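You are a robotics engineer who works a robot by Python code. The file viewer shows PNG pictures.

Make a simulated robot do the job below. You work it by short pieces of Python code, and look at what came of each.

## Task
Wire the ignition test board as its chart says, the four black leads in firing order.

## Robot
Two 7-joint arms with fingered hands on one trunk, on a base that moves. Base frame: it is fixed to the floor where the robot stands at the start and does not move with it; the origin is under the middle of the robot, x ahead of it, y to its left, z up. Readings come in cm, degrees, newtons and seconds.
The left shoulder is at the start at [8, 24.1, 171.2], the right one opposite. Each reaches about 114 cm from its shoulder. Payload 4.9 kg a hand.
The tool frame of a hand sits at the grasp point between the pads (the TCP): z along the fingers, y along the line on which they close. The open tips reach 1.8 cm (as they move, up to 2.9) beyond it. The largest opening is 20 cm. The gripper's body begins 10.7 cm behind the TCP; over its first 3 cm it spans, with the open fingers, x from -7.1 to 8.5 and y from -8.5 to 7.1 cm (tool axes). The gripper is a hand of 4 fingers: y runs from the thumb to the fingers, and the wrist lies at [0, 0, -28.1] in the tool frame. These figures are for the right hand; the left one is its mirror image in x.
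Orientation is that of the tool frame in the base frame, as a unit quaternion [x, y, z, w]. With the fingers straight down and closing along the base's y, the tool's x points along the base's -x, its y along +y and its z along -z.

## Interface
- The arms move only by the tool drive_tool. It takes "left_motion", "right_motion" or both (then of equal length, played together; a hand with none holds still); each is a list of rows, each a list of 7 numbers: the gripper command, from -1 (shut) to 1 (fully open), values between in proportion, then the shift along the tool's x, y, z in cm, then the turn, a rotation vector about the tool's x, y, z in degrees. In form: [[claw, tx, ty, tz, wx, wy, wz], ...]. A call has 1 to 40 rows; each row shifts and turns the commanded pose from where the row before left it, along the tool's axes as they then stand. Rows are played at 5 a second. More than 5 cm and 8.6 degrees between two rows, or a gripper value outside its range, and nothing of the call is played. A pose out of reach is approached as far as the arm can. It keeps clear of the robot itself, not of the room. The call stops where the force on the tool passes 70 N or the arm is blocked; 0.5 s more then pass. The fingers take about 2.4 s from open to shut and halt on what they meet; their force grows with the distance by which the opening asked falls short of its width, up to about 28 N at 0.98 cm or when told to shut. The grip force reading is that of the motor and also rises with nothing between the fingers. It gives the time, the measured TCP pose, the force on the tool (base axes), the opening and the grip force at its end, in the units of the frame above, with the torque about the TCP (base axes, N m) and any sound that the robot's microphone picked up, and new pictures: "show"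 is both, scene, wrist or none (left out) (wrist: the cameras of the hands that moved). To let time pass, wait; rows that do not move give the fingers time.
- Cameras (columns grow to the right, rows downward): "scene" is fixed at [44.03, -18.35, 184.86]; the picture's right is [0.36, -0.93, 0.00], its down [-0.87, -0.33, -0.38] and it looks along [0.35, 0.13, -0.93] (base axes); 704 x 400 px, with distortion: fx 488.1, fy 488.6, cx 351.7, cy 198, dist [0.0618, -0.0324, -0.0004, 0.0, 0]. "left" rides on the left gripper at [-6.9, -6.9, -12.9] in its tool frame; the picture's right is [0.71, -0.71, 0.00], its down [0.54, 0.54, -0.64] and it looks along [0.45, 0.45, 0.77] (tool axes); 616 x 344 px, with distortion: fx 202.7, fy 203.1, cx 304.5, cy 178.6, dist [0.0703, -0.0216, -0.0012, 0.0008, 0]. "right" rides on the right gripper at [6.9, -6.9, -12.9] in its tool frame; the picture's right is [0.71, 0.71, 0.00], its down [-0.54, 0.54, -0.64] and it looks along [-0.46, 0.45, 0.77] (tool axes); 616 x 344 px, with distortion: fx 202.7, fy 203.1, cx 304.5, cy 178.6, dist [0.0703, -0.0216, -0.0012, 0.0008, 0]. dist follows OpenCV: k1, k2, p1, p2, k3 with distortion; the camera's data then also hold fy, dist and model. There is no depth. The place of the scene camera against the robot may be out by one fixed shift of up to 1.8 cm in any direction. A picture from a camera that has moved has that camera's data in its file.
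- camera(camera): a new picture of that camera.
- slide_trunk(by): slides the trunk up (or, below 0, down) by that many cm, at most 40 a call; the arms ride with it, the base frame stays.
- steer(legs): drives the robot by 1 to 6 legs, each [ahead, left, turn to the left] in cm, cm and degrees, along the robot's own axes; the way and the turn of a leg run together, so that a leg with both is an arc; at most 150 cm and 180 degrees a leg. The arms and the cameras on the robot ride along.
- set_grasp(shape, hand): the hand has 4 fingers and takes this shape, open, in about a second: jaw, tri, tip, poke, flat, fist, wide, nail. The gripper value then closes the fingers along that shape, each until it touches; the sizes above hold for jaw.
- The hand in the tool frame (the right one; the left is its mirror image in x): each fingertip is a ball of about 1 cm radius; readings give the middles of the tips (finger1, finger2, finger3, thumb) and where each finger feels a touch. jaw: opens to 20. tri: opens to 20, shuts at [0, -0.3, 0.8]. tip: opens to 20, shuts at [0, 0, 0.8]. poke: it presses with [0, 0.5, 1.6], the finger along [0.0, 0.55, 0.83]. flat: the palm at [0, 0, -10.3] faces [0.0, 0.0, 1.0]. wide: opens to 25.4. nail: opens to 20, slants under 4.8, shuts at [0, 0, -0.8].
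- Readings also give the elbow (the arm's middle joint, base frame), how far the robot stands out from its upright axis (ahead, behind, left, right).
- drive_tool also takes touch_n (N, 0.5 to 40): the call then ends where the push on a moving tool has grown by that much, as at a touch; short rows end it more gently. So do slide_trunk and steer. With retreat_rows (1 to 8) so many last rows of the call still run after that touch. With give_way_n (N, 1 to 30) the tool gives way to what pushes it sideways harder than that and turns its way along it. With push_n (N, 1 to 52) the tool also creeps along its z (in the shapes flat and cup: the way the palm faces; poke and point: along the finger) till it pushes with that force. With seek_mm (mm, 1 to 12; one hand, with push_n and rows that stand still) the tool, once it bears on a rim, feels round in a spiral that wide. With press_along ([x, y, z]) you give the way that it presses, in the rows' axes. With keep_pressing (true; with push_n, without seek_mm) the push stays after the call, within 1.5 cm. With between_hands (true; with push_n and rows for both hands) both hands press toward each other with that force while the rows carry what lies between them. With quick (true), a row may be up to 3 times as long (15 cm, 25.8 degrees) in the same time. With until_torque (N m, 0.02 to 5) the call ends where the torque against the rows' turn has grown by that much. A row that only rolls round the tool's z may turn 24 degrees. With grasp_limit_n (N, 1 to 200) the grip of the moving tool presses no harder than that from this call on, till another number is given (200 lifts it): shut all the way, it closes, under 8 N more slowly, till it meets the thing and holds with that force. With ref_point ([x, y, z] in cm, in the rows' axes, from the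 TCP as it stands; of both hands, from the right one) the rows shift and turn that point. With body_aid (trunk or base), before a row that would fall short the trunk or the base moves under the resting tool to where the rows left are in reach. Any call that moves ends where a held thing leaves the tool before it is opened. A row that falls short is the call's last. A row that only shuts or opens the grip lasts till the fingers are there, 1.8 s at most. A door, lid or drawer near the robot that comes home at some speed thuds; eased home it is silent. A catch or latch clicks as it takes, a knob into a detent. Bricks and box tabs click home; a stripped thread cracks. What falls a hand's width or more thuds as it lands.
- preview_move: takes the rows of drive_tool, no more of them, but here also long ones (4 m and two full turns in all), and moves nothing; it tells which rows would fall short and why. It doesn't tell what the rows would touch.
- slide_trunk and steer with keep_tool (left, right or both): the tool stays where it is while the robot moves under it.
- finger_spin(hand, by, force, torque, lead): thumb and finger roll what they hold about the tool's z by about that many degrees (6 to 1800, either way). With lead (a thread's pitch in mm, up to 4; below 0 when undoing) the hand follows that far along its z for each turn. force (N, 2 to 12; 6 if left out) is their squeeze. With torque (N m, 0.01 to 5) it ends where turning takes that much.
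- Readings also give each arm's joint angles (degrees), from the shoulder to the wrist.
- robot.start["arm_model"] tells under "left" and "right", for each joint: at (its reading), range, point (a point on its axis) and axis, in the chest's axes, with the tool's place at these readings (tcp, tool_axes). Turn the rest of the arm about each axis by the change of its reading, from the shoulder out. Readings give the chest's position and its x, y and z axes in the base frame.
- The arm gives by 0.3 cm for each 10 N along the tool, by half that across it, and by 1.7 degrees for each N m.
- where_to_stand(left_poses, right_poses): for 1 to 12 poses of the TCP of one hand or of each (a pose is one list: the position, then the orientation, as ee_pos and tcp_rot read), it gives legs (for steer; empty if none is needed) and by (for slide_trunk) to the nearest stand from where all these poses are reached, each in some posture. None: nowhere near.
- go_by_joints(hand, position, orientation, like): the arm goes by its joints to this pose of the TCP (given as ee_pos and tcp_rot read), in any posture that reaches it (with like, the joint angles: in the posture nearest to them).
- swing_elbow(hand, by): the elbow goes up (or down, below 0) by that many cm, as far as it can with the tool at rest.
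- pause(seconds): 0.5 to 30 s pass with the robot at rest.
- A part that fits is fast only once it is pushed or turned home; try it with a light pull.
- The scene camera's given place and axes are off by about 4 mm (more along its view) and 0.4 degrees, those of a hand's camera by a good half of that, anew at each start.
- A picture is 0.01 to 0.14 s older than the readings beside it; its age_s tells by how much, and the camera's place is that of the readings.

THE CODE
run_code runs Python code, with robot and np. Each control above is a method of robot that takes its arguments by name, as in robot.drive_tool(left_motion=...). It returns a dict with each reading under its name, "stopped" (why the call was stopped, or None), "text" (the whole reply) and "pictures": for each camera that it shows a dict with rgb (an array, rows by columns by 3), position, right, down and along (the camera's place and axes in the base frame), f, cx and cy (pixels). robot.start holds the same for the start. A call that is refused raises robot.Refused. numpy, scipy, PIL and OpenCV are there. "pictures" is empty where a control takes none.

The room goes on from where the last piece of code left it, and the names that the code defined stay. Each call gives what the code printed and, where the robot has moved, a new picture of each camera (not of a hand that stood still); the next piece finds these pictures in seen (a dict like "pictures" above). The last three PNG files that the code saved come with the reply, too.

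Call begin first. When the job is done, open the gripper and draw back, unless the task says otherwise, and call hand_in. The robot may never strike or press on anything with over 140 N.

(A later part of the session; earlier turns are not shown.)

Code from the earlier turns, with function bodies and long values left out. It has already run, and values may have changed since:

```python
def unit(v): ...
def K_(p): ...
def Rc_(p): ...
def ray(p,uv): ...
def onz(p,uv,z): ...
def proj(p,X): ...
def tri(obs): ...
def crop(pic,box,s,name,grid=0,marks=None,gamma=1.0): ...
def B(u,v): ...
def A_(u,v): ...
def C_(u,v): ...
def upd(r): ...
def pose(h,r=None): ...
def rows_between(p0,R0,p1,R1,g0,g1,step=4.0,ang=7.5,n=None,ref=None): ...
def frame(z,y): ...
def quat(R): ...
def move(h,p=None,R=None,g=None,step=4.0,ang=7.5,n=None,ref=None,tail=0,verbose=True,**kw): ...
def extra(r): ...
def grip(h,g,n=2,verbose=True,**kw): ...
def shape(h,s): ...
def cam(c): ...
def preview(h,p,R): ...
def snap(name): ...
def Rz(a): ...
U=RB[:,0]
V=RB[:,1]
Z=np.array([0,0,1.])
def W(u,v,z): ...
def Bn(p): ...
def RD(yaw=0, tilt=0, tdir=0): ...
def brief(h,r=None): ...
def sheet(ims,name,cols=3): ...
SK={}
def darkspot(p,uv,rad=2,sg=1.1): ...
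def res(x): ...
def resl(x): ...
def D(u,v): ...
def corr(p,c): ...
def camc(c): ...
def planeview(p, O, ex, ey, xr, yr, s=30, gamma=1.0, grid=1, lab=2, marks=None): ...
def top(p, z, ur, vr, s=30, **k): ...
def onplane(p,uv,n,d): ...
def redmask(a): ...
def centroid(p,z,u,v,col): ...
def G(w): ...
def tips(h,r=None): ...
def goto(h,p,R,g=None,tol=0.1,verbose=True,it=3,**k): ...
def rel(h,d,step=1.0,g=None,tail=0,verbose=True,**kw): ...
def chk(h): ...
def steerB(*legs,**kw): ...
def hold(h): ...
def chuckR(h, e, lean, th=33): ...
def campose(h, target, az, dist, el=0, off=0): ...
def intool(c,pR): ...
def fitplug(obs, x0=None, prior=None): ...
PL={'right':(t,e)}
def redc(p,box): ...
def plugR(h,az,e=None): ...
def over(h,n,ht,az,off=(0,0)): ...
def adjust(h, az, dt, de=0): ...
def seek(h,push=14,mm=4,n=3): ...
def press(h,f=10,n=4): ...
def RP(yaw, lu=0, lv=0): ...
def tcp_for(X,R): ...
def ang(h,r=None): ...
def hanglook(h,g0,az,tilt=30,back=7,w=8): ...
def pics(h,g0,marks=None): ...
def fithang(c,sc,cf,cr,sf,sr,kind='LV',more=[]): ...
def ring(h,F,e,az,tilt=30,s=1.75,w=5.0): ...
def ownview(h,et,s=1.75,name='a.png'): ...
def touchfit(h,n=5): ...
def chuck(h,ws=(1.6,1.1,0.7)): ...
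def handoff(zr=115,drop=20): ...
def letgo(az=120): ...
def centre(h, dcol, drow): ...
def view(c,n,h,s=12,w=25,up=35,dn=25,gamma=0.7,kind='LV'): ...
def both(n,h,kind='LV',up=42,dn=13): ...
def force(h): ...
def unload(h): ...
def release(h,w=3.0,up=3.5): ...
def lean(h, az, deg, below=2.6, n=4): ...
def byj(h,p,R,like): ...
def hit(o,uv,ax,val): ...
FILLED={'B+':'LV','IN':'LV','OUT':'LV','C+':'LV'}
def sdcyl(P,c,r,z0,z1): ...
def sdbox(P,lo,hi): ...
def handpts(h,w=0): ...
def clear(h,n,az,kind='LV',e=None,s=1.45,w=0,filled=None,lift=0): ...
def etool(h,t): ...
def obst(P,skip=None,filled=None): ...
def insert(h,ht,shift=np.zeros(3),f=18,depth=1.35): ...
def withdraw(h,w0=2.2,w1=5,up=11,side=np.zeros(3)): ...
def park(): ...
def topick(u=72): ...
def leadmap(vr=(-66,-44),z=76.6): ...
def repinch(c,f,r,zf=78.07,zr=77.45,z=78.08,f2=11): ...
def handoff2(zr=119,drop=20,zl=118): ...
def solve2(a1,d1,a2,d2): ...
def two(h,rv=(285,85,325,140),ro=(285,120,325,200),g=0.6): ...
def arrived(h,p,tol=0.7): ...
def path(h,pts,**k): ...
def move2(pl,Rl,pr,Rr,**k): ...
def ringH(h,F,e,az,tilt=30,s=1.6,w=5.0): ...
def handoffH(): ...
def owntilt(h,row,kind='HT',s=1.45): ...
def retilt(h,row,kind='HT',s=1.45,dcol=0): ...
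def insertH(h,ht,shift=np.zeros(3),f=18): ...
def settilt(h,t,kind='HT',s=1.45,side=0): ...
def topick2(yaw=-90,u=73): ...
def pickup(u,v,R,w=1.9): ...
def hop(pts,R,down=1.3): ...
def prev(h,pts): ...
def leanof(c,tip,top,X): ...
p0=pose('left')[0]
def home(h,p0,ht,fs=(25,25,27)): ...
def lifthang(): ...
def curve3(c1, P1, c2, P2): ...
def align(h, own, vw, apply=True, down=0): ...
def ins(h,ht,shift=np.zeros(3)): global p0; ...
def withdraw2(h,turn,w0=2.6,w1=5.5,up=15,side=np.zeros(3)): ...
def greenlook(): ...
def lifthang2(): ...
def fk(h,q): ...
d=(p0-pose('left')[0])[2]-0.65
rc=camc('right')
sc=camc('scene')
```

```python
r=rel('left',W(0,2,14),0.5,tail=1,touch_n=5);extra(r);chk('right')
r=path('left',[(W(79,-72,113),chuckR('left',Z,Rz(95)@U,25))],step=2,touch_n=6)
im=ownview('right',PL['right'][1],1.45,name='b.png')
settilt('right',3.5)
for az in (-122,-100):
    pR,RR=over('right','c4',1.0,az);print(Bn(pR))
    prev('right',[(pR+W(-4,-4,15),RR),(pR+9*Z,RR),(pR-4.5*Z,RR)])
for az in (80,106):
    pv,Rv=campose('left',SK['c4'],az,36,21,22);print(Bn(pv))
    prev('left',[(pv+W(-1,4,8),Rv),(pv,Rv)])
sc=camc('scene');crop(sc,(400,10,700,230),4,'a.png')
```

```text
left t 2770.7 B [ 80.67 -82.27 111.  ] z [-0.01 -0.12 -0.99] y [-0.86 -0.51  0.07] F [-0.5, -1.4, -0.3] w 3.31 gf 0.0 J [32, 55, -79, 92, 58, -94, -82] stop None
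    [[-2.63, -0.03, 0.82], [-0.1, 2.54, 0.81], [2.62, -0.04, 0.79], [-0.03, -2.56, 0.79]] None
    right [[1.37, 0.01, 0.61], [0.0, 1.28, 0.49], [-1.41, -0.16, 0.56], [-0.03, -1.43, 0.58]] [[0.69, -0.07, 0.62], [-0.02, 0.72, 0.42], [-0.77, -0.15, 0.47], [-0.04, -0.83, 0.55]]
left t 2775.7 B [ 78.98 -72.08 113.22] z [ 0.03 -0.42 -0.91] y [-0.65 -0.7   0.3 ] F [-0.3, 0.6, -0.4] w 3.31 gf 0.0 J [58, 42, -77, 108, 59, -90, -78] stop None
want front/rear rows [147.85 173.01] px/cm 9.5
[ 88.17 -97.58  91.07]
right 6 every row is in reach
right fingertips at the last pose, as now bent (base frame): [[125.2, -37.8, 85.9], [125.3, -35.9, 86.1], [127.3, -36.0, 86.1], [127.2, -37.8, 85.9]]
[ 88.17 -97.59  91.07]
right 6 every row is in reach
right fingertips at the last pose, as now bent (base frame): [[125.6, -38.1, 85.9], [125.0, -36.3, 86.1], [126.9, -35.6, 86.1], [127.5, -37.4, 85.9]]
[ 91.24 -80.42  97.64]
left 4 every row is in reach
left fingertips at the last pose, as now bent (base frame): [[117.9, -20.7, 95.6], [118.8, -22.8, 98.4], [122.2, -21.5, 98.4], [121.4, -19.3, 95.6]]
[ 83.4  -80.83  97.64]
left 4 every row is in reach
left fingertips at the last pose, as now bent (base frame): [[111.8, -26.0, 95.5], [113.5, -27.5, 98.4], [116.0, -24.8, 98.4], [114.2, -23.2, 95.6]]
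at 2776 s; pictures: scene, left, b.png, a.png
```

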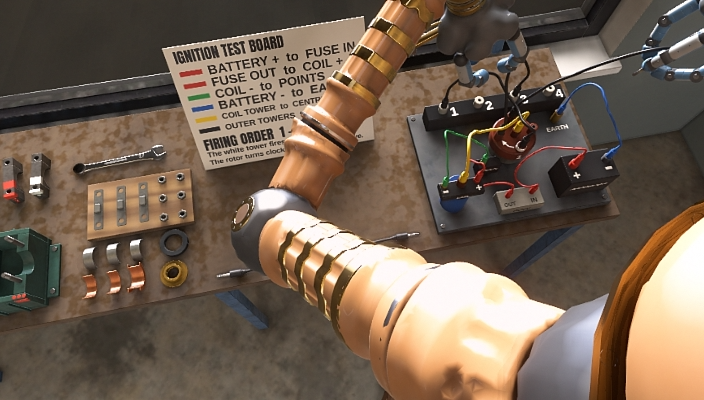

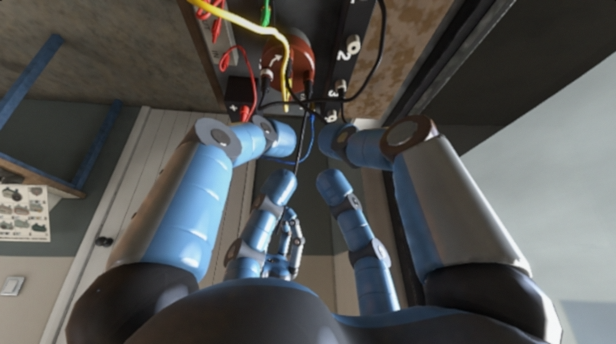

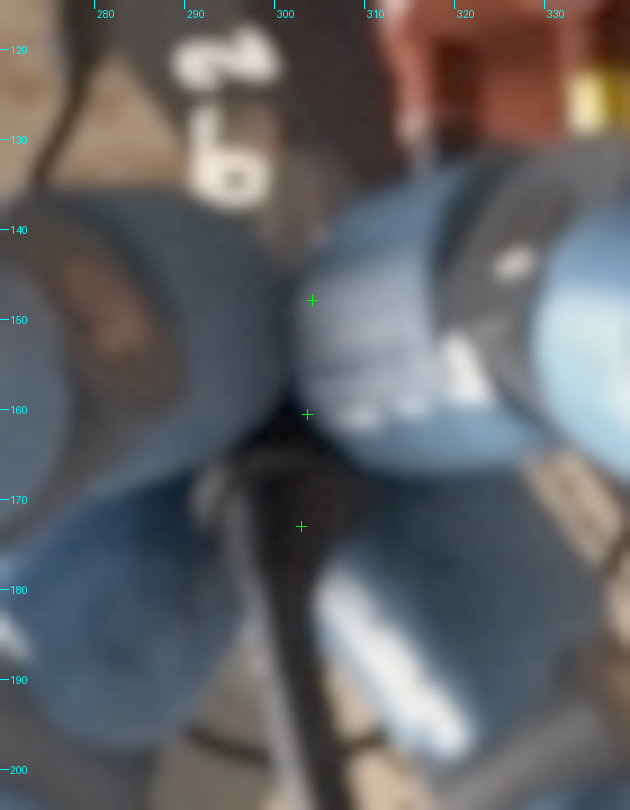

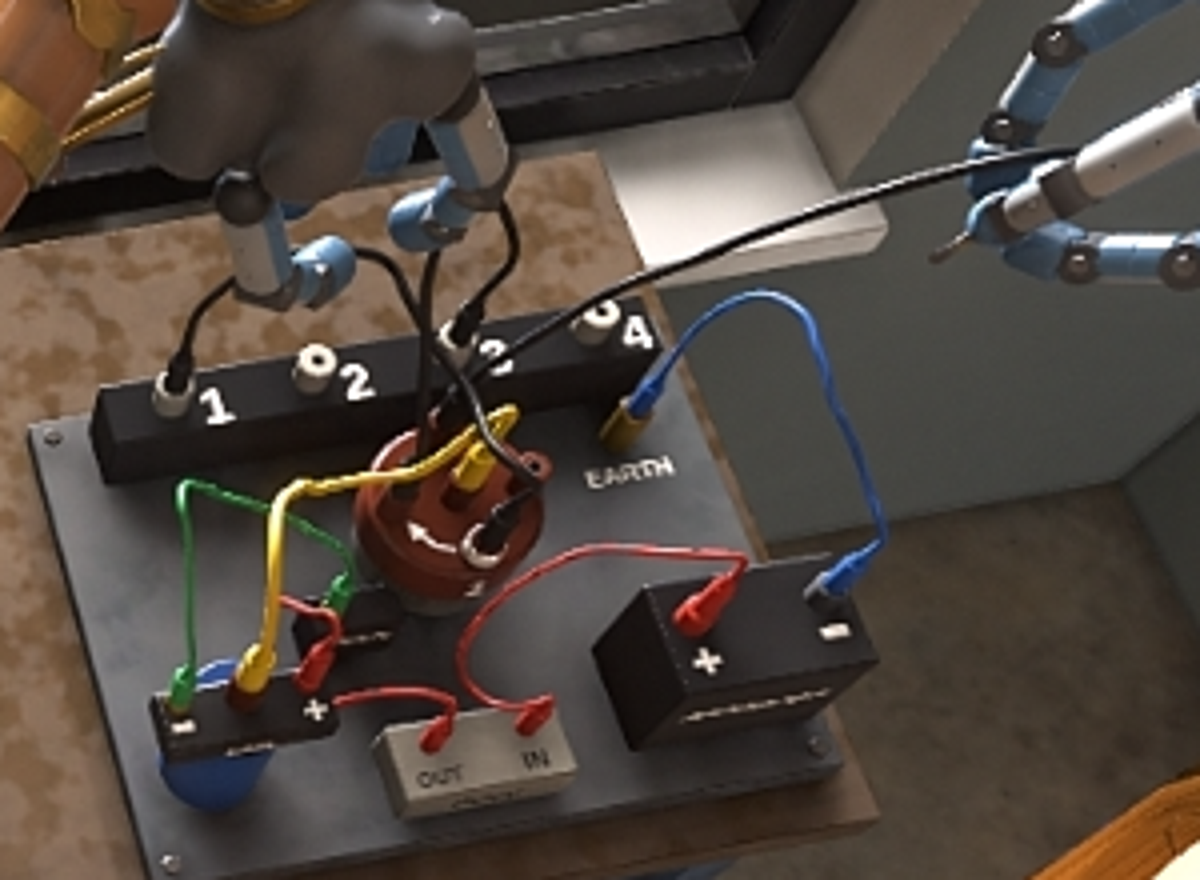

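```python
r=upd(robot.slide_trunk(by=-4,keep_tool='both'));brief('left');brief('right');extra(r)
pR,RR=over('right','c4',1.0,-100)
r=path('right',[(pR+W(-4,-3,15),RR),(pR+9*Z,RR),(pR+2*Z,RR)],step=1.2,ang_=3,touch_n=6);chk('right')
goto('right',pR,RR,step=0.6,it=2,touch_n=5)
grip('left',G(2.0),verbose=False)
pv,Rv=campose('left',SK['c4'],148,38,35,22);print(Bn(pv))
prev('left',[(pv+W(-3,7,8),Rv),(pv,Rv)])
sc=camc('scene');crop(sc,(400,10,700,230),4,'a.png')
```

```text
left t 2777.0 B [ 78.95 -72.11 113.18] z [ 0.04 -0.42 -0.91] y [-0.65 -0.7   0.3 ] F [0.5, 0.2, 0.4] w 3.31 gf 0.1 J [56, 45, -75, 110, 62, -92, -75] stop None
right t 2777.0 B [  76.2  -104.83  108.03] z [ 0.17  0.41 -0.9 ] y [-0.42  0.85  0.31] F [-0.8, 0.8, -0.3] w 1.92 gf 28.3 J [53, 68, -97, 96, 84, -64, -85] stop None
right t 2787.8 B [ 88.08 -97.48  92.99] z [ 0.01  0.06 -1.  ] y [-0.57  0.82  0.04] F [0.0, -0.6, -0.4] w 1.88 gf 28.0 J [15, 67, -100, 53, 79, -66, -96] stop None
    right [[1.41, 0.15, 0.6], [-0.01, 1.25, 0.38], [-1.4, -0.12, 0.51], [-0.01, -1.35, 0.57]] [[0.72, 0.05, 0.6], [0.01, 0.72, 0.44], [-0.75, -0.23, 0.51], [-0.01, -0.8, 0.58]]
right t 2790.6 B [ 88.16 -97.58  91.16] z [ 0.01  0.07 -1.  ] y [-0.57  0.82  0.05] F [-0.8, -0.7, 0.1] w 1.88 gf 27.8 J [14, 66, -99, 50, 79, -65, -98] stop None
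[ 75.   -89.34 102.64]
left 6 every row is in reach
left fingertips at the last pose, as now bent (base frame): [[110.1, -38.1, 101.1], [112.2, -38.1, 102.7], [112.3, -35.4, 102.7], [110.1, -35.3, 101.0]]
at 2792 s; pictures: scene, right, left, a.png
```

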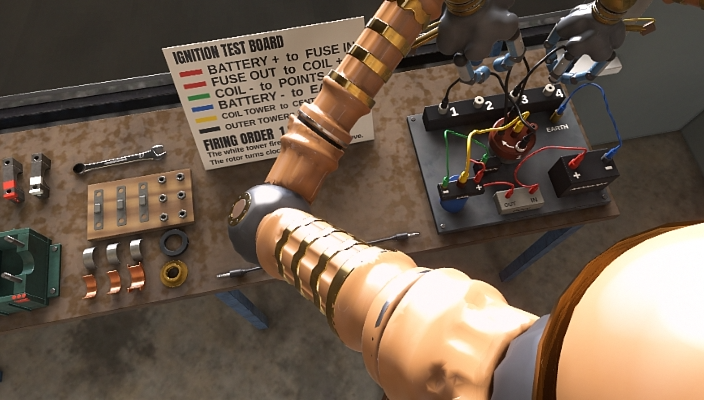

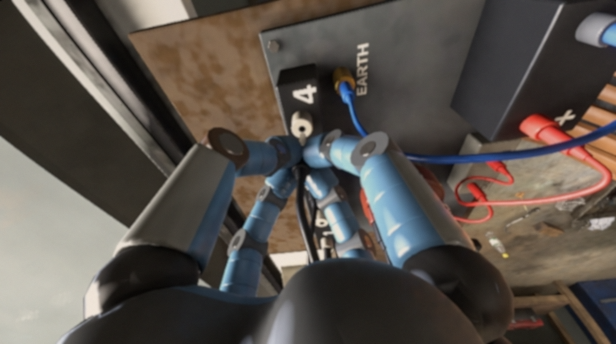

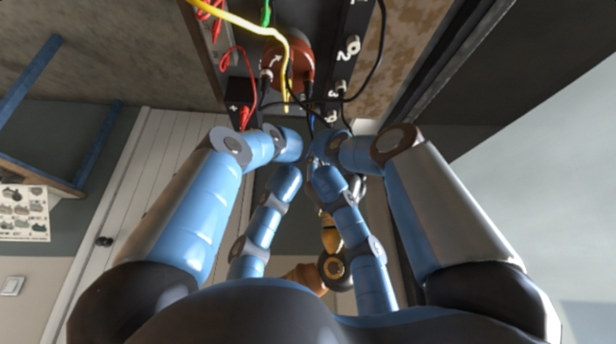

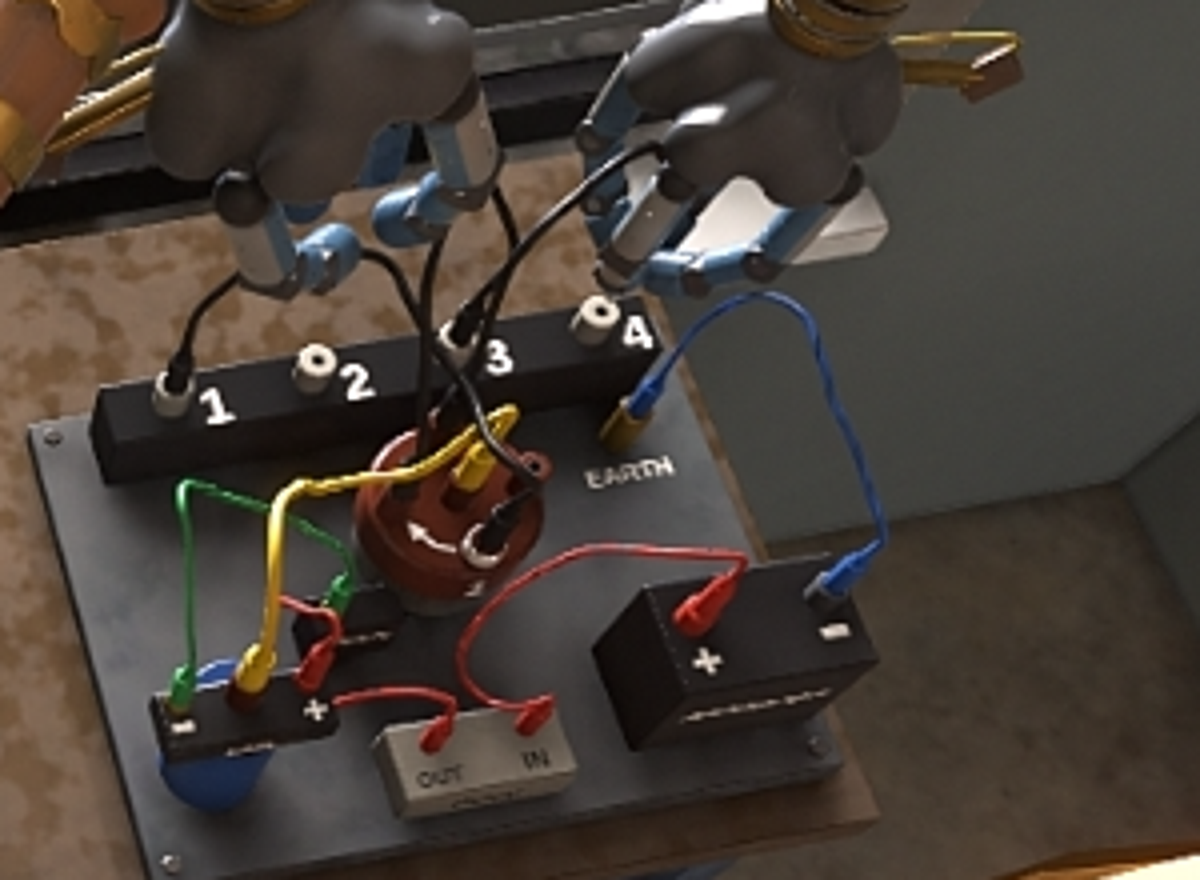

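```python
r=path('left',[(pv+W(-3,7,8),Rv),(pv,Rv)],step=1.3,ang_=3,touch_n=6)
two('right',rv=(285,80,325,130))
```

```text
left t 2803.2 B [ 75.14 -89.27 102.44] z [ 0.51 -0.31 -0.8 ] y [ 0.11 -0.9   0.42] F [-0.2, -0.5, 0.5] w 2.14 gf 0.0 J [45, 18, -84, 112, 3, -79, -19] stop None
right az: viewer 58 own 170
at 2803 s; pictures: scene, left, a.png
```

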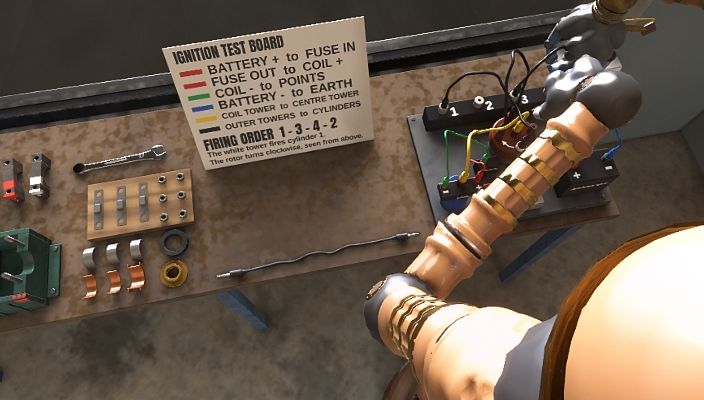

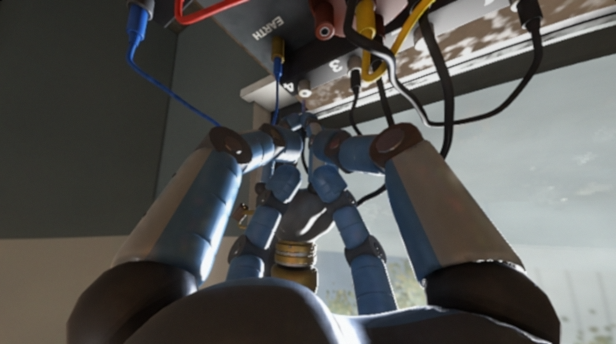

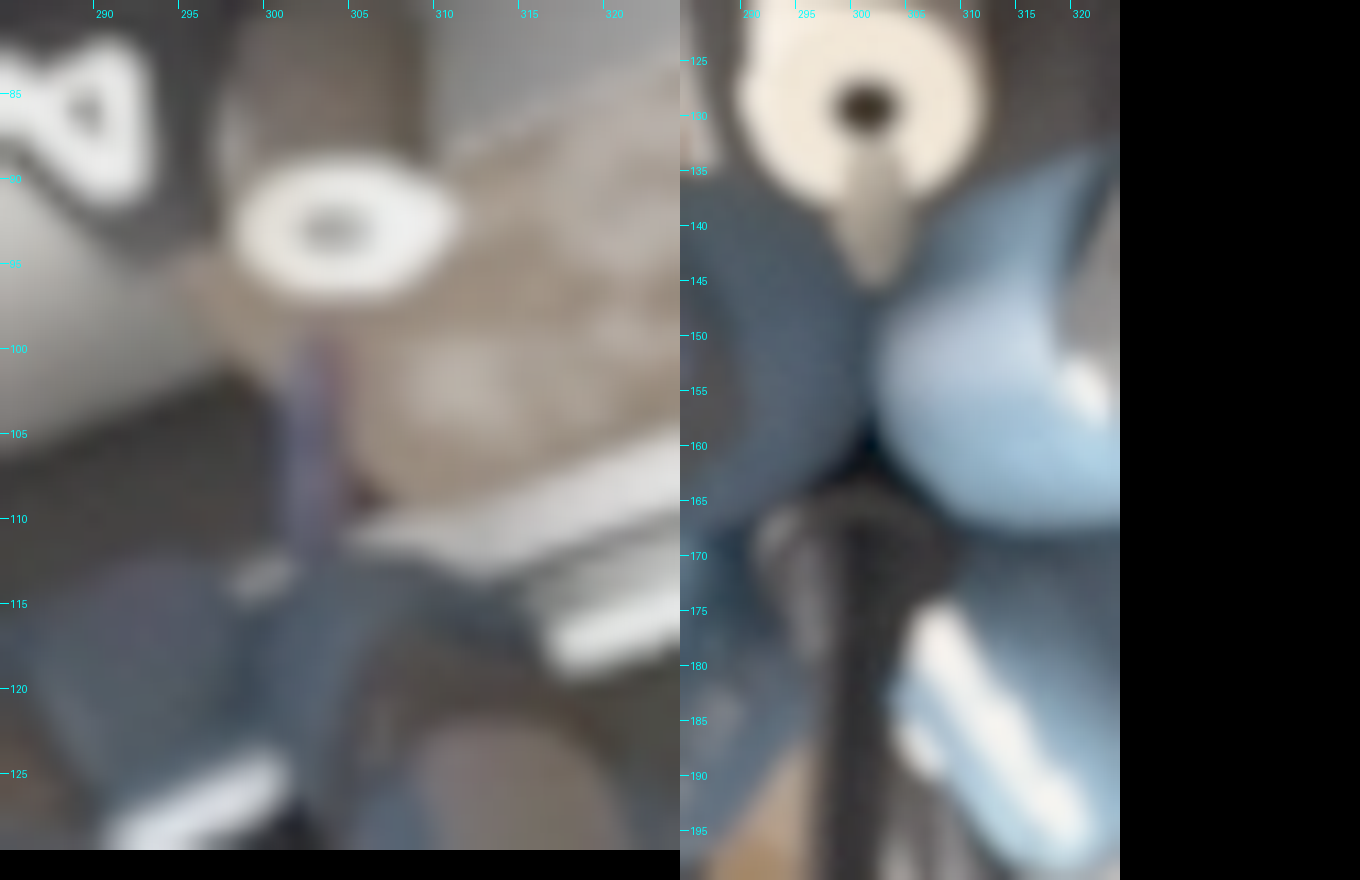

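```python
L,T,ht=align('right',((301.4,129.3),(302.3,135),(300.5,170)),((304.1,93),(303.2,98.8),(302.9,111)),down=0.4)
two('right',rv=(285,80,325,130))
```

```text
hole [ 88.22 -97.44  84.57] [0.09 0.09]
[(167, -1.4, 0.13), (57, -1.5, -0.13)]
lean [ 0.89 -2.37  0.  ] axis off at hole [-0.15 -0.06  0.  ] ht 1.04
right t 2805.1 B [ 88.12 -97.4   91.12] z [ 0.03  0.03 -1.  ] y [-0.58  0.82  0.01] F [0.7, 0.2, -0.2] w 1.88 gf 27.4 J [14, 66, -100, 52, 77, -65, -95] stop None
    right [[1.25, 0.11, 0.63], [-0.01, 1.25, 0.38], [-1.4, -0.12, 0.51], [-0.01, -1.35, 0.57]] [[0.67, -0.02, 0.62], [0.02, 0.64, 0.41], [-0.75, -0.25, 0.52], [-0.02, -0.8, 0.58]]
right az: viewer 58 own 170
at 2806 s; pictures: scene, right, a.png
```

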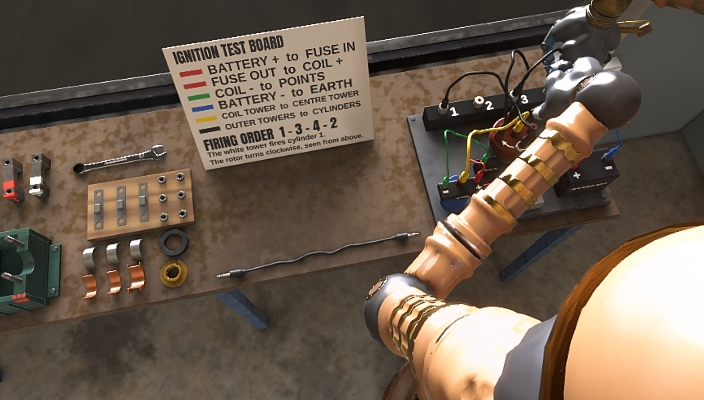

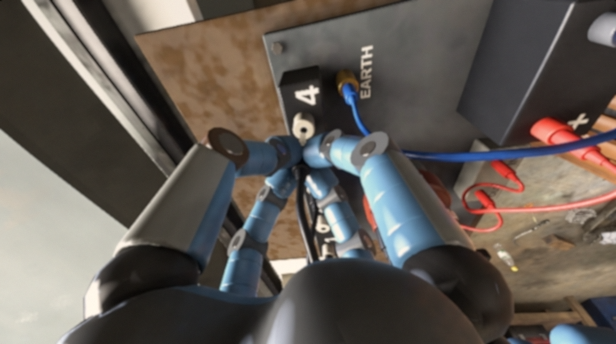

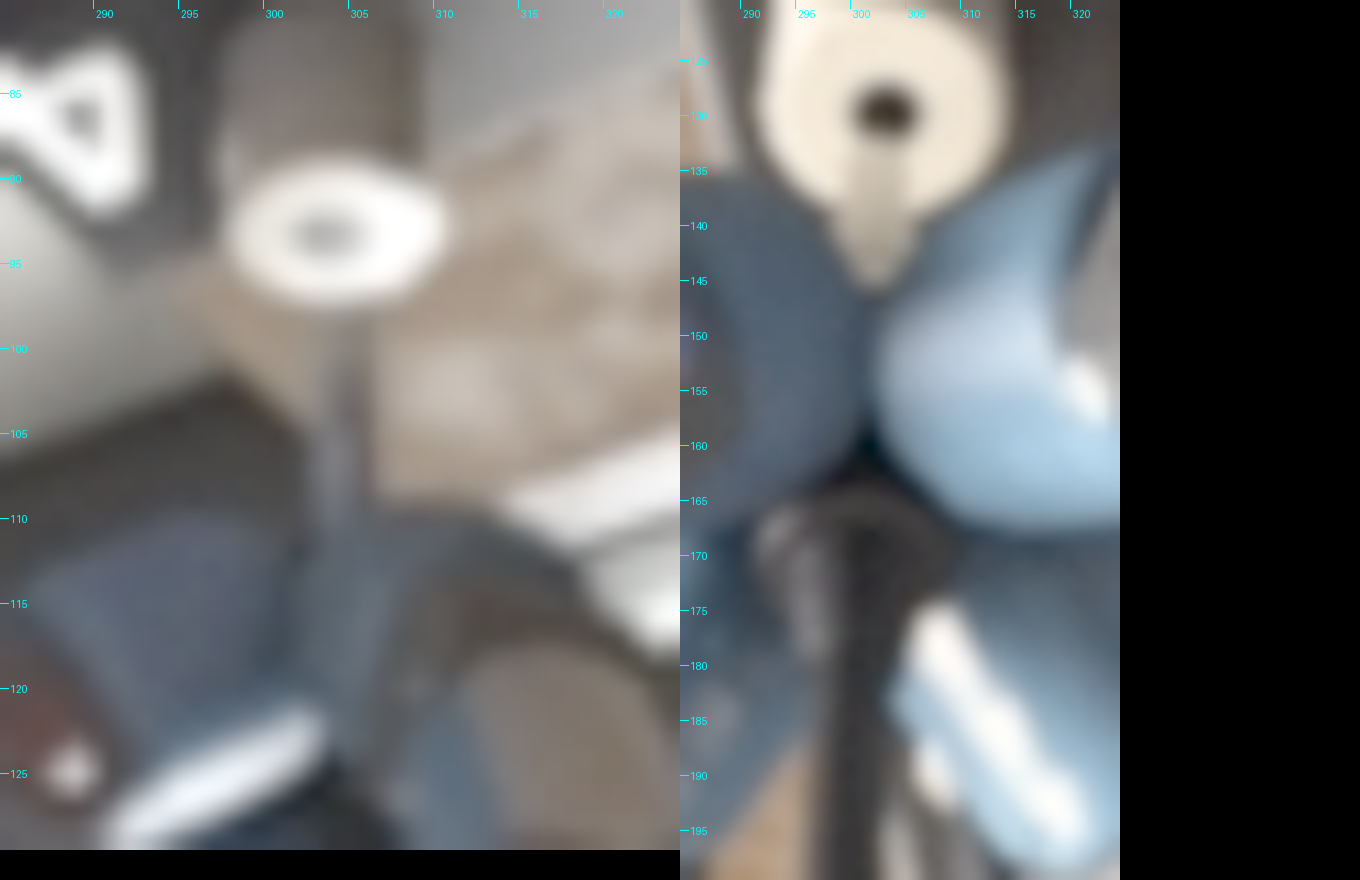

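```python
r=ins('right',0.7,solve2(58,-0.13,170,0.07))
chk('right')
two('right',rv=(285,80,325,130))
```

```text
touch at depth 1.13 True
right t 2812.7 B [ 88.18 -97.41  88.41] z [ 0.03  0.03 -1.  ] y [-0.58  0.82  0.01] F [-0.9, -1.8, 5.1] w 1.9 gf 28.2 J [11, 64, -99, 46, 77, -63, -98] stop None
   went [-0.04  0.   -0.41] [[0.67, -0.03, 0.56], [-0.01, 0.68, 0.43], [-0.73, -0.19, 0.5], [0.01, -0.78, 0.62]]
depth 1.54
right t 2816.0 B [ 88.37 -97.57  87.79] z [ 0.03  0.03 -1.  ] y [-0.58  0.82  0.01] F [-3.1, -2.1, 16.3] w 1.92 gf 27.8 J [11, 63, -98, 44, 77, -63, -99] stop None
   went [ 0.22 -0.17 -0.58] [[0.67, 0.01, 0.61], [-0.04, 0.67, 0.48], [-0.82, -0.28, 0.47], [-0.01, -0.79, 0.48]]
depth 2.16
right t 2819.4 B [ 88.15 -97.56  86.75] z [ 0.03  0.03 -1.  ] y [-0.58  0.82  0.  ] F [-3.2, -3.8, 25.4] w 1.97 gf 28.3 J [10, 62, -98, 42, 76, -62, -100] stop None
   >> heard: snap
   went [-0.19 -0.01 -1.03] [[0.75, 0.04, 0.59], [0.04, 0.71, 0.46], [-0.86, -0.26, 0.41], [-0.02, -0.77, 0.53]]
depth 3.2
    right [[1.25, 0.22, 0.48], [-0.01, 1.25, 0.38], [-1.4, -0.12, 0.51], [0.04, -1.37, 0.45]] [[0.75, 0.04, 0.59], [0.04, 0.71, 0.46], [-0.86, -0.26, 0.41], [-0.02, -0.77, 0.53]]
right az: viewer 58 own 170
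at 2819 s; pictures: scene, right, a.png
```

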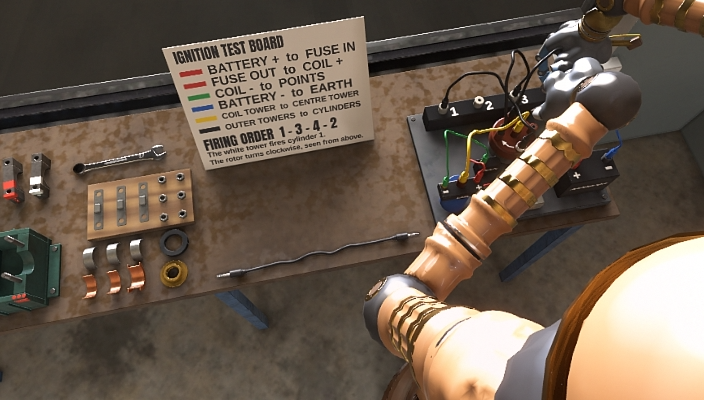

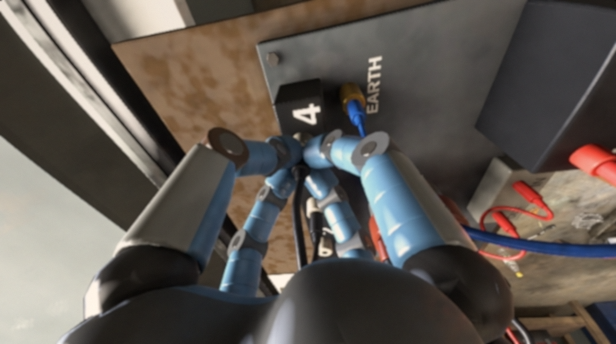

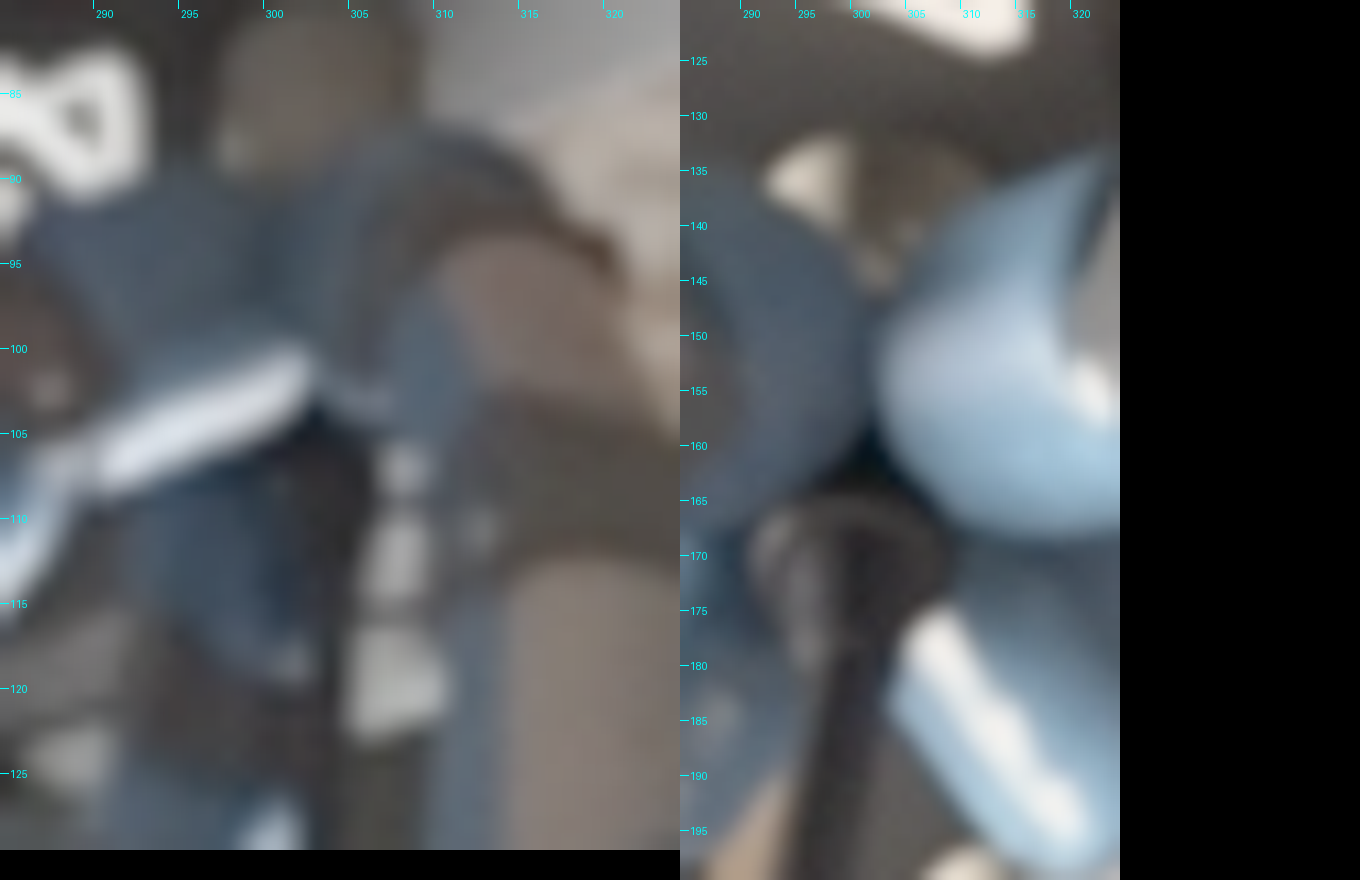

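```python
FILLED['c4']='HT'
r=withdraw2('right',20,w0=2.7,w1=4.2,up=16,side=W(0,-2,0))
if r['stopped'] and 'left the tool' in r['stopped']:
    r=rel('right',Z*(107-pose('right')[0][2]),0.5,tail=1,touch_n=5);extra(r)
lc=camc('left');crop(lc,(120,0,560,220),4,'b.png',gamma=0.7)
r=path('left',[(pv+W(-3,7,9),Rv),(W(72,-60,113),chuckR('left',Z,Rz(105)@U,20))],step=2,ang_=4,touch_n=6)
sc=camc('scene');crop(sc,(400,10,700,230),4,'a.png')
```

```text
force [1.5 0.6 1.4]
right t 2828.8 B [ 88.2  -97.57  91.41] z [ 0.02  0.04 -1.  ] y [-0.82  0.57  0.01] F [0.2, -0.2, 0.4] w 4.16 gf 0.0 J [14, 65, -99, 50, 77, -66, -116] stop None
right t 2836.1 B [ 88.12 -99.46 107.62] z [ 0.02  0.04 -1.  ] y [-0.82  0.58  0.01] F [-0.8, 0.0, -0.5] w 4.16 gf 0.1 J [22, 76, -95, 69, 80, -77, -109] stop None
left t 2850.9 B [ 71.8  -59.93 113.  ] z [ 0.08 -0.33 -0.94] y [-0.51 -0.82  0.25] F [-0.2, -0.8, -0.4] w 2.14 gf 0.1 J [78, 43, -85, 125, 60, -99, -69] stop None
at 2851 s; pictures: scene, right, left, b.png, a.png
```

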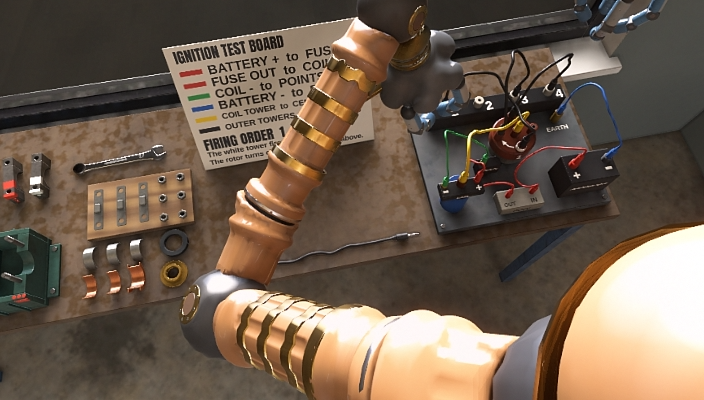

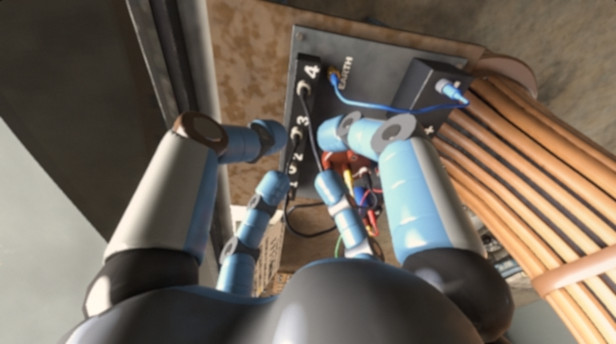

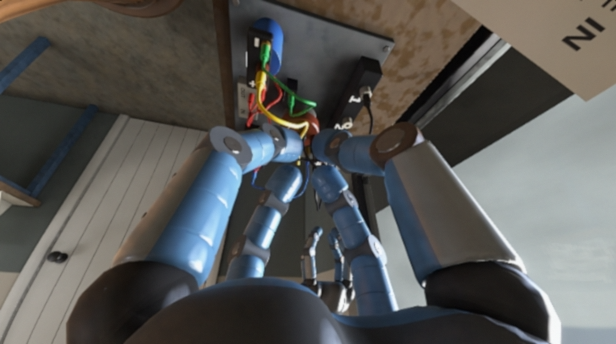

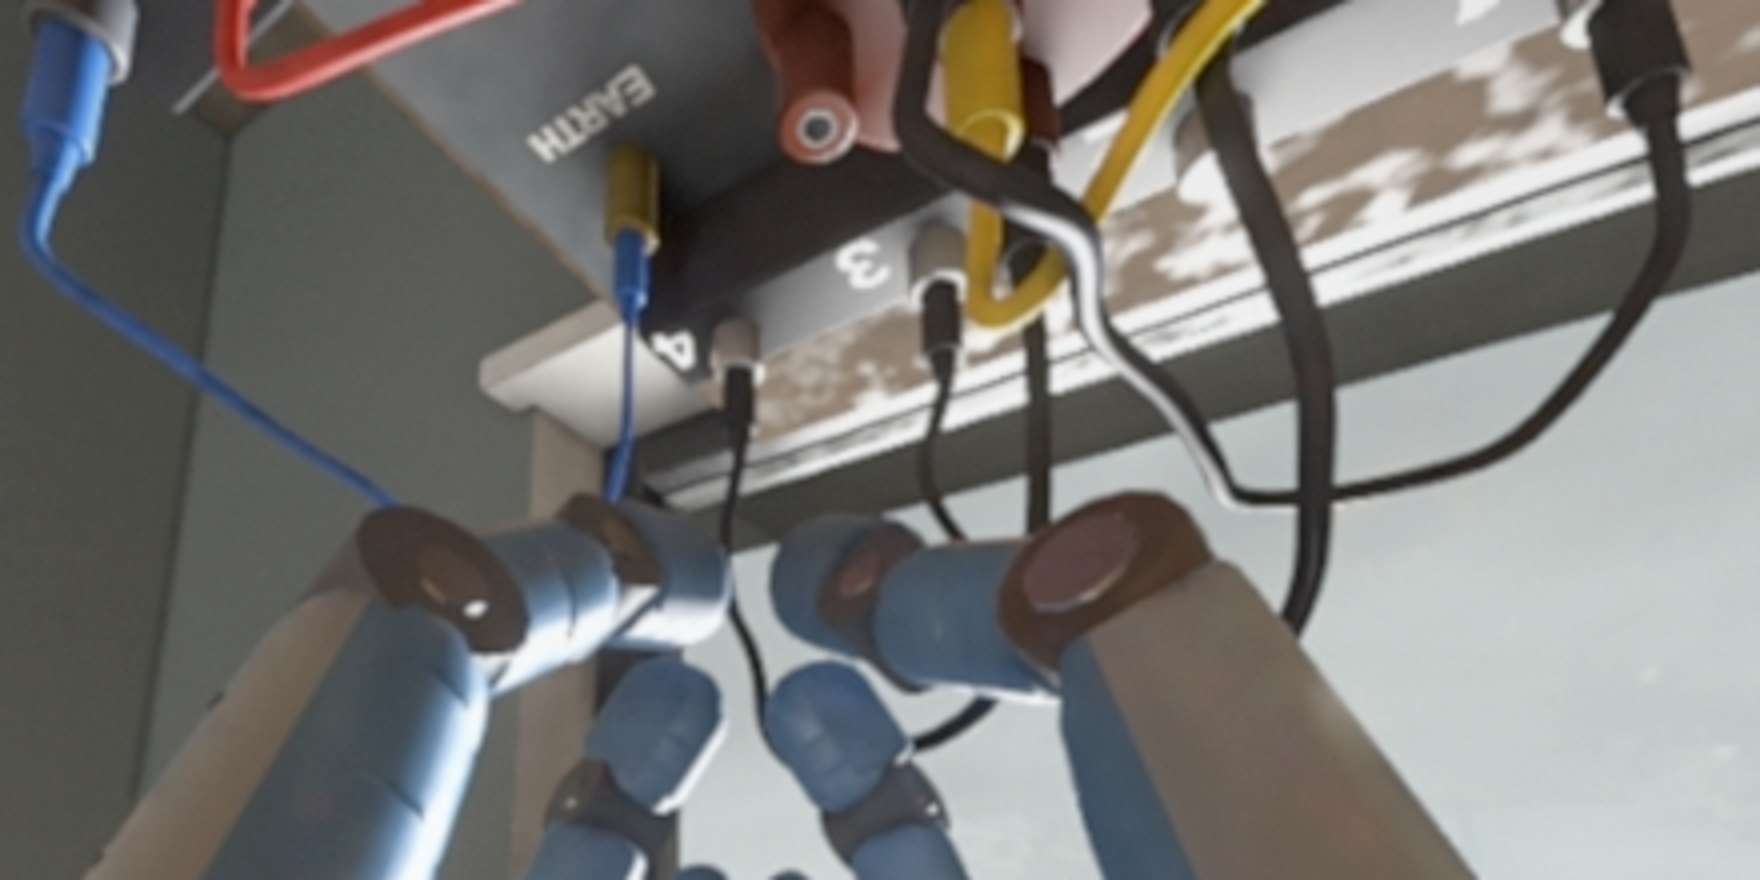

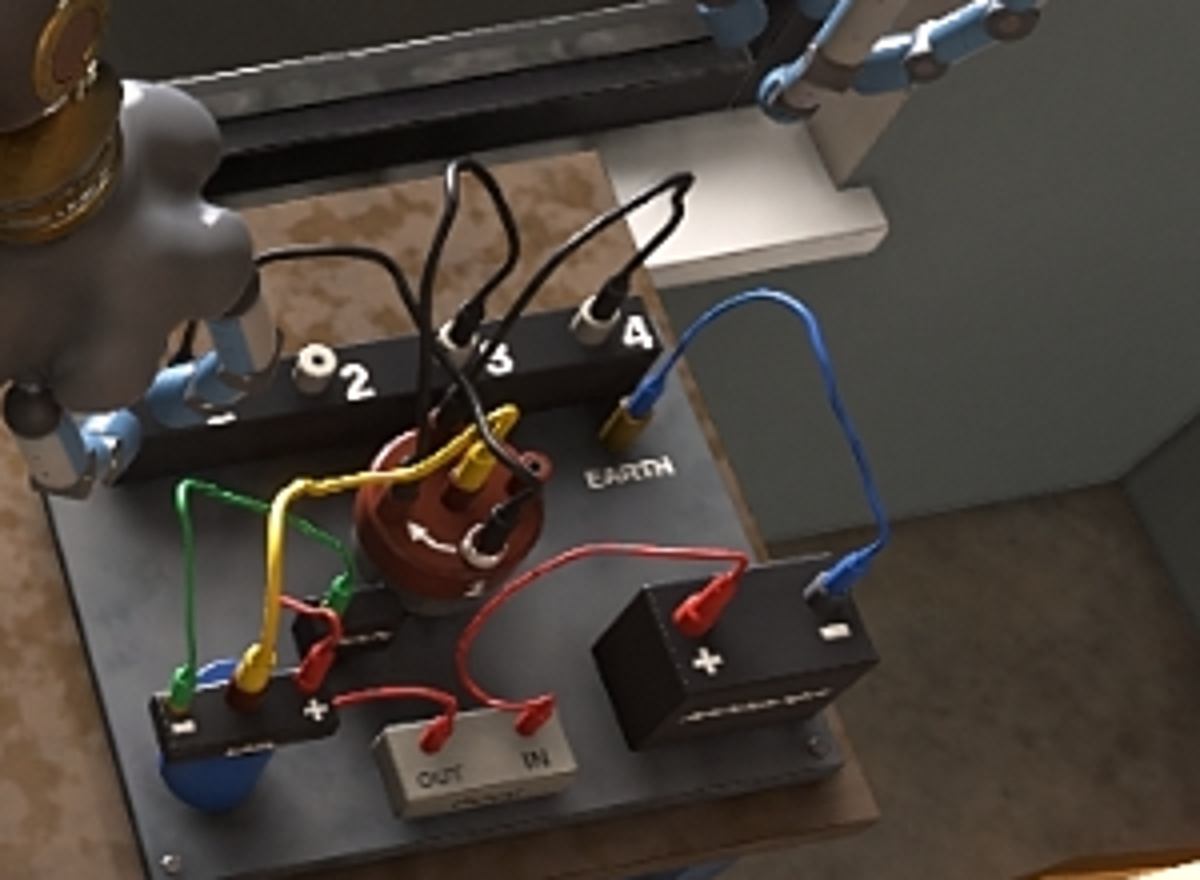

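```python
r=rel('right',W(-2,-4,5),1.5,verbose=False)
park()
r=upd(robot.slide_trunk(by=4,keep_tool='both'));extra(r)
RJ=chuckR('left',Z,V,0.01)
r=path('left',[(W(66,-51,101),RJ),(W(61,-53,90),RJ)],step=2.5,ang_=5)
grip('left',G(3.2),verbose=False)
c=leadmap(z=76.7)
```

```text
right t 2855.5 B [ 61.78 -92.27 111.86] z [ 0.17  0.46 -0.87] y [-0.46  0.82  0.35] F [-1.0, -0.2, 0.6] w 4.92 gf 0.1 J [61, 63, -102, 125, 70, -67, -63] stop None
   off by [-0.04 -0.35 -0.14] 0.5
left t 2860.2 B [ 61.27 -52.85  90.04] z [ 0.01 -0.   -1.  ] y [-0.71 -0.71 -0.  ] F [-0.4, 0.2, 0.3] w 2.14 gf 0.0 J [92, 44, -124, 112, 35, -84, -84] stop None
at 2861 s; pictures: scene, right, left, a.png
```

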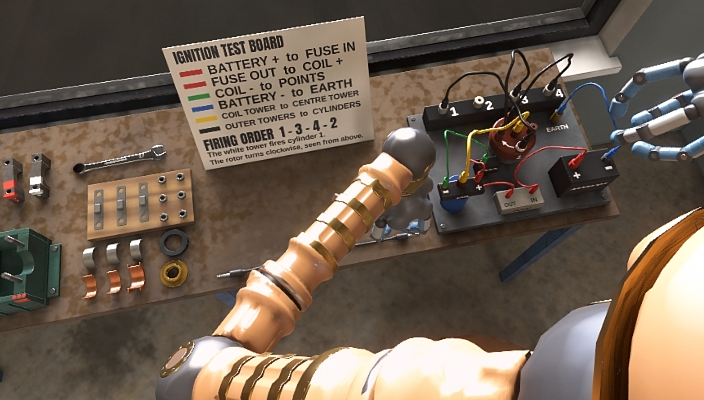

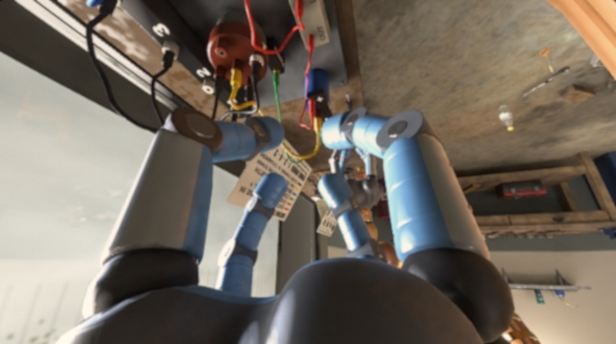

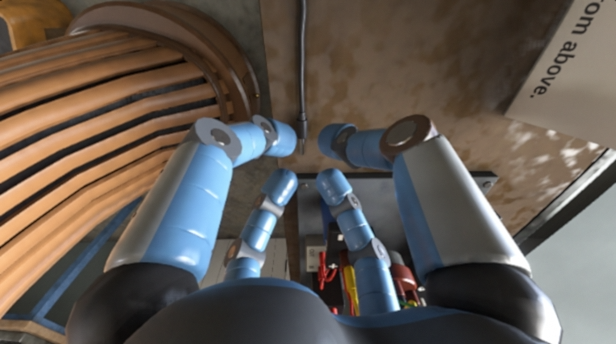

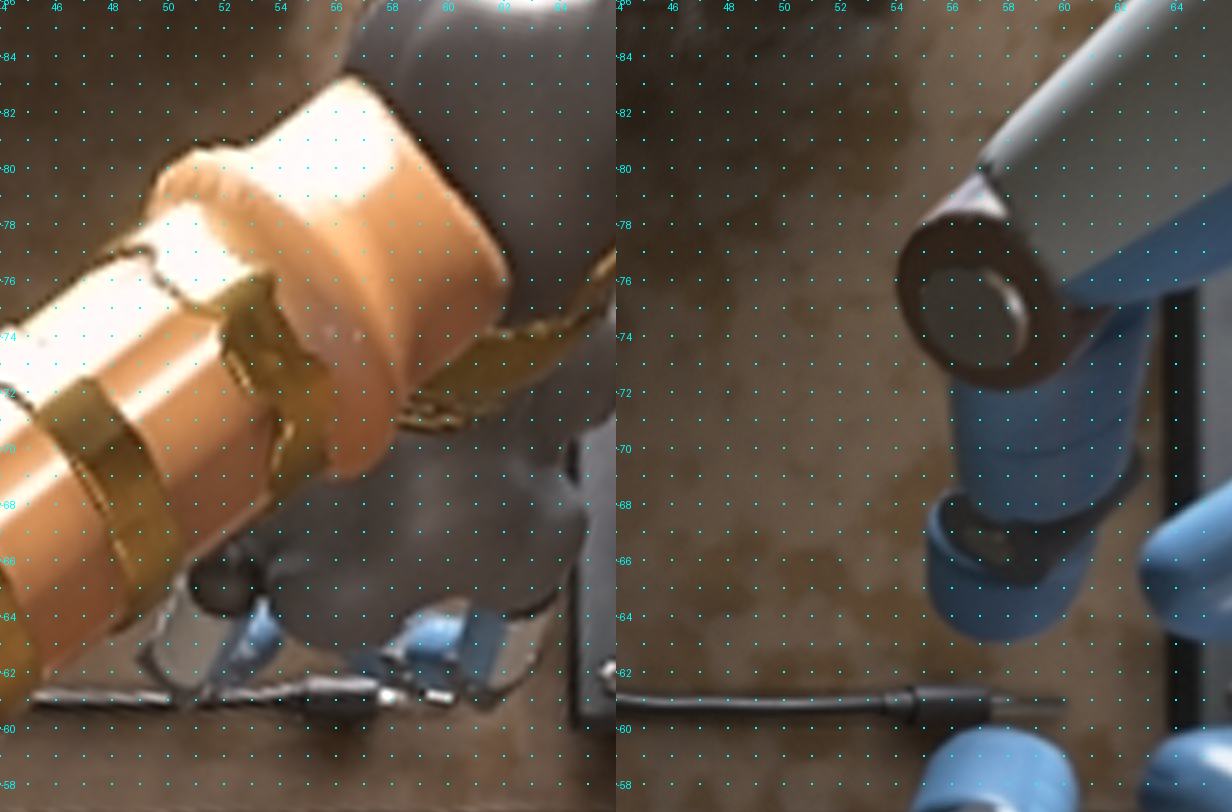

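```python
goto('left',W(60.8,-56.0,80),RJ,step=1.2,it=2)
goto('left',W(60.8,-56.0,78.3),RJ,step=0.4,it=2)
r=rel('left',-Z*(pose('left')[0][2]-77.72),0.08,touch_n=4);extra(r)
r=grip('left',-1,n=4,grasp_limit_n=7)
r=rel('left',1.2*Z,0.3,tail=1);extra(r)
c=camc('left');crop(c,(255,115,355,205),9,'a.png',gamma=0.6,grid=5)
```

```text
left t 2864.7 B [ 60.73 -55.99  79.95] z [ 0. -0. -1.] y [-0.7  -0.71 -0.  ] F [-0.4, 0.0, -0.1] w 3.34 gf 0.1 J [89, 37, -127, 98, 30, -75, -85] stop None
left t 2866.9 B [ 60.8  -56.01  78.29] z [-0.  0. -1.] y [-0.71 -0.71  0.  ] F [-0.2, -0.1, -0.5] w 3.34 gf 0.0 J [88, 37, -127, 96, 29, -73, -86] stop None
left t 2869.2 B [ 60.75 -56.04  77.96] z [-0.  0. -1.] y [-0.71 -0.71  0.  ] F [0.7, -0.7, -0.2] w 3.33 gf 0.0 J [88, 37, -127, 95, 29, -73, -86] stop stopped in row 8 (left hand): the force on the tool changed by as much as was asked; the commanded pose now lies on the row's line, as far along as the tool got
    [[-2.57, 0.0, 0.79], [0.07, 2.45, 0.85], [2.46, -0.04, 0.78], [0.03, -2.6, 0.79]] None
   >> stopped in row 8 (left hand): the force on the tool changed by as much as was asked; the commanded pose now lies on the row's line, as far along as the tool got
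left w 2.2 gf 5.7 [[-1.95, -0.01, 0.7], [-0.08, 1.95, 0.69], [1.95, 0.03, 0.85], [0.03, -2.04, 0.78]] [('left_touch', [[-1.52, -0.49, 0.98], [0.17, 1.33, 0.96], [1.18, 0.33, 1.01], [-0.56, -1.54, 1.07]])] [0.5, -0.4, 0.7] None
left t 2872.1 B [ 60.81 -56.07  79.12] z [-0.  0. -1.] y [-0.71 -0.71  0.  ] F [0.5, -0.5, -0.3] w 2.24 gf 4.3 J [88, 37, -127, 97, 30, -74, -85] stop None
    [[-1.95, -0.01, 0.7], [-0.08, 1.95, 0.69], [1.95, 0.03, 0.85], [0.03, -2.08, 0.79]] [[-1.51, -0.54, 1.15], [0.15, 1.32, 0.97], [1.18, 0.33, 1.03], [-0.49, -1.46, 1.07]]
at 2872 s; pictures: scene, left, a.png
```

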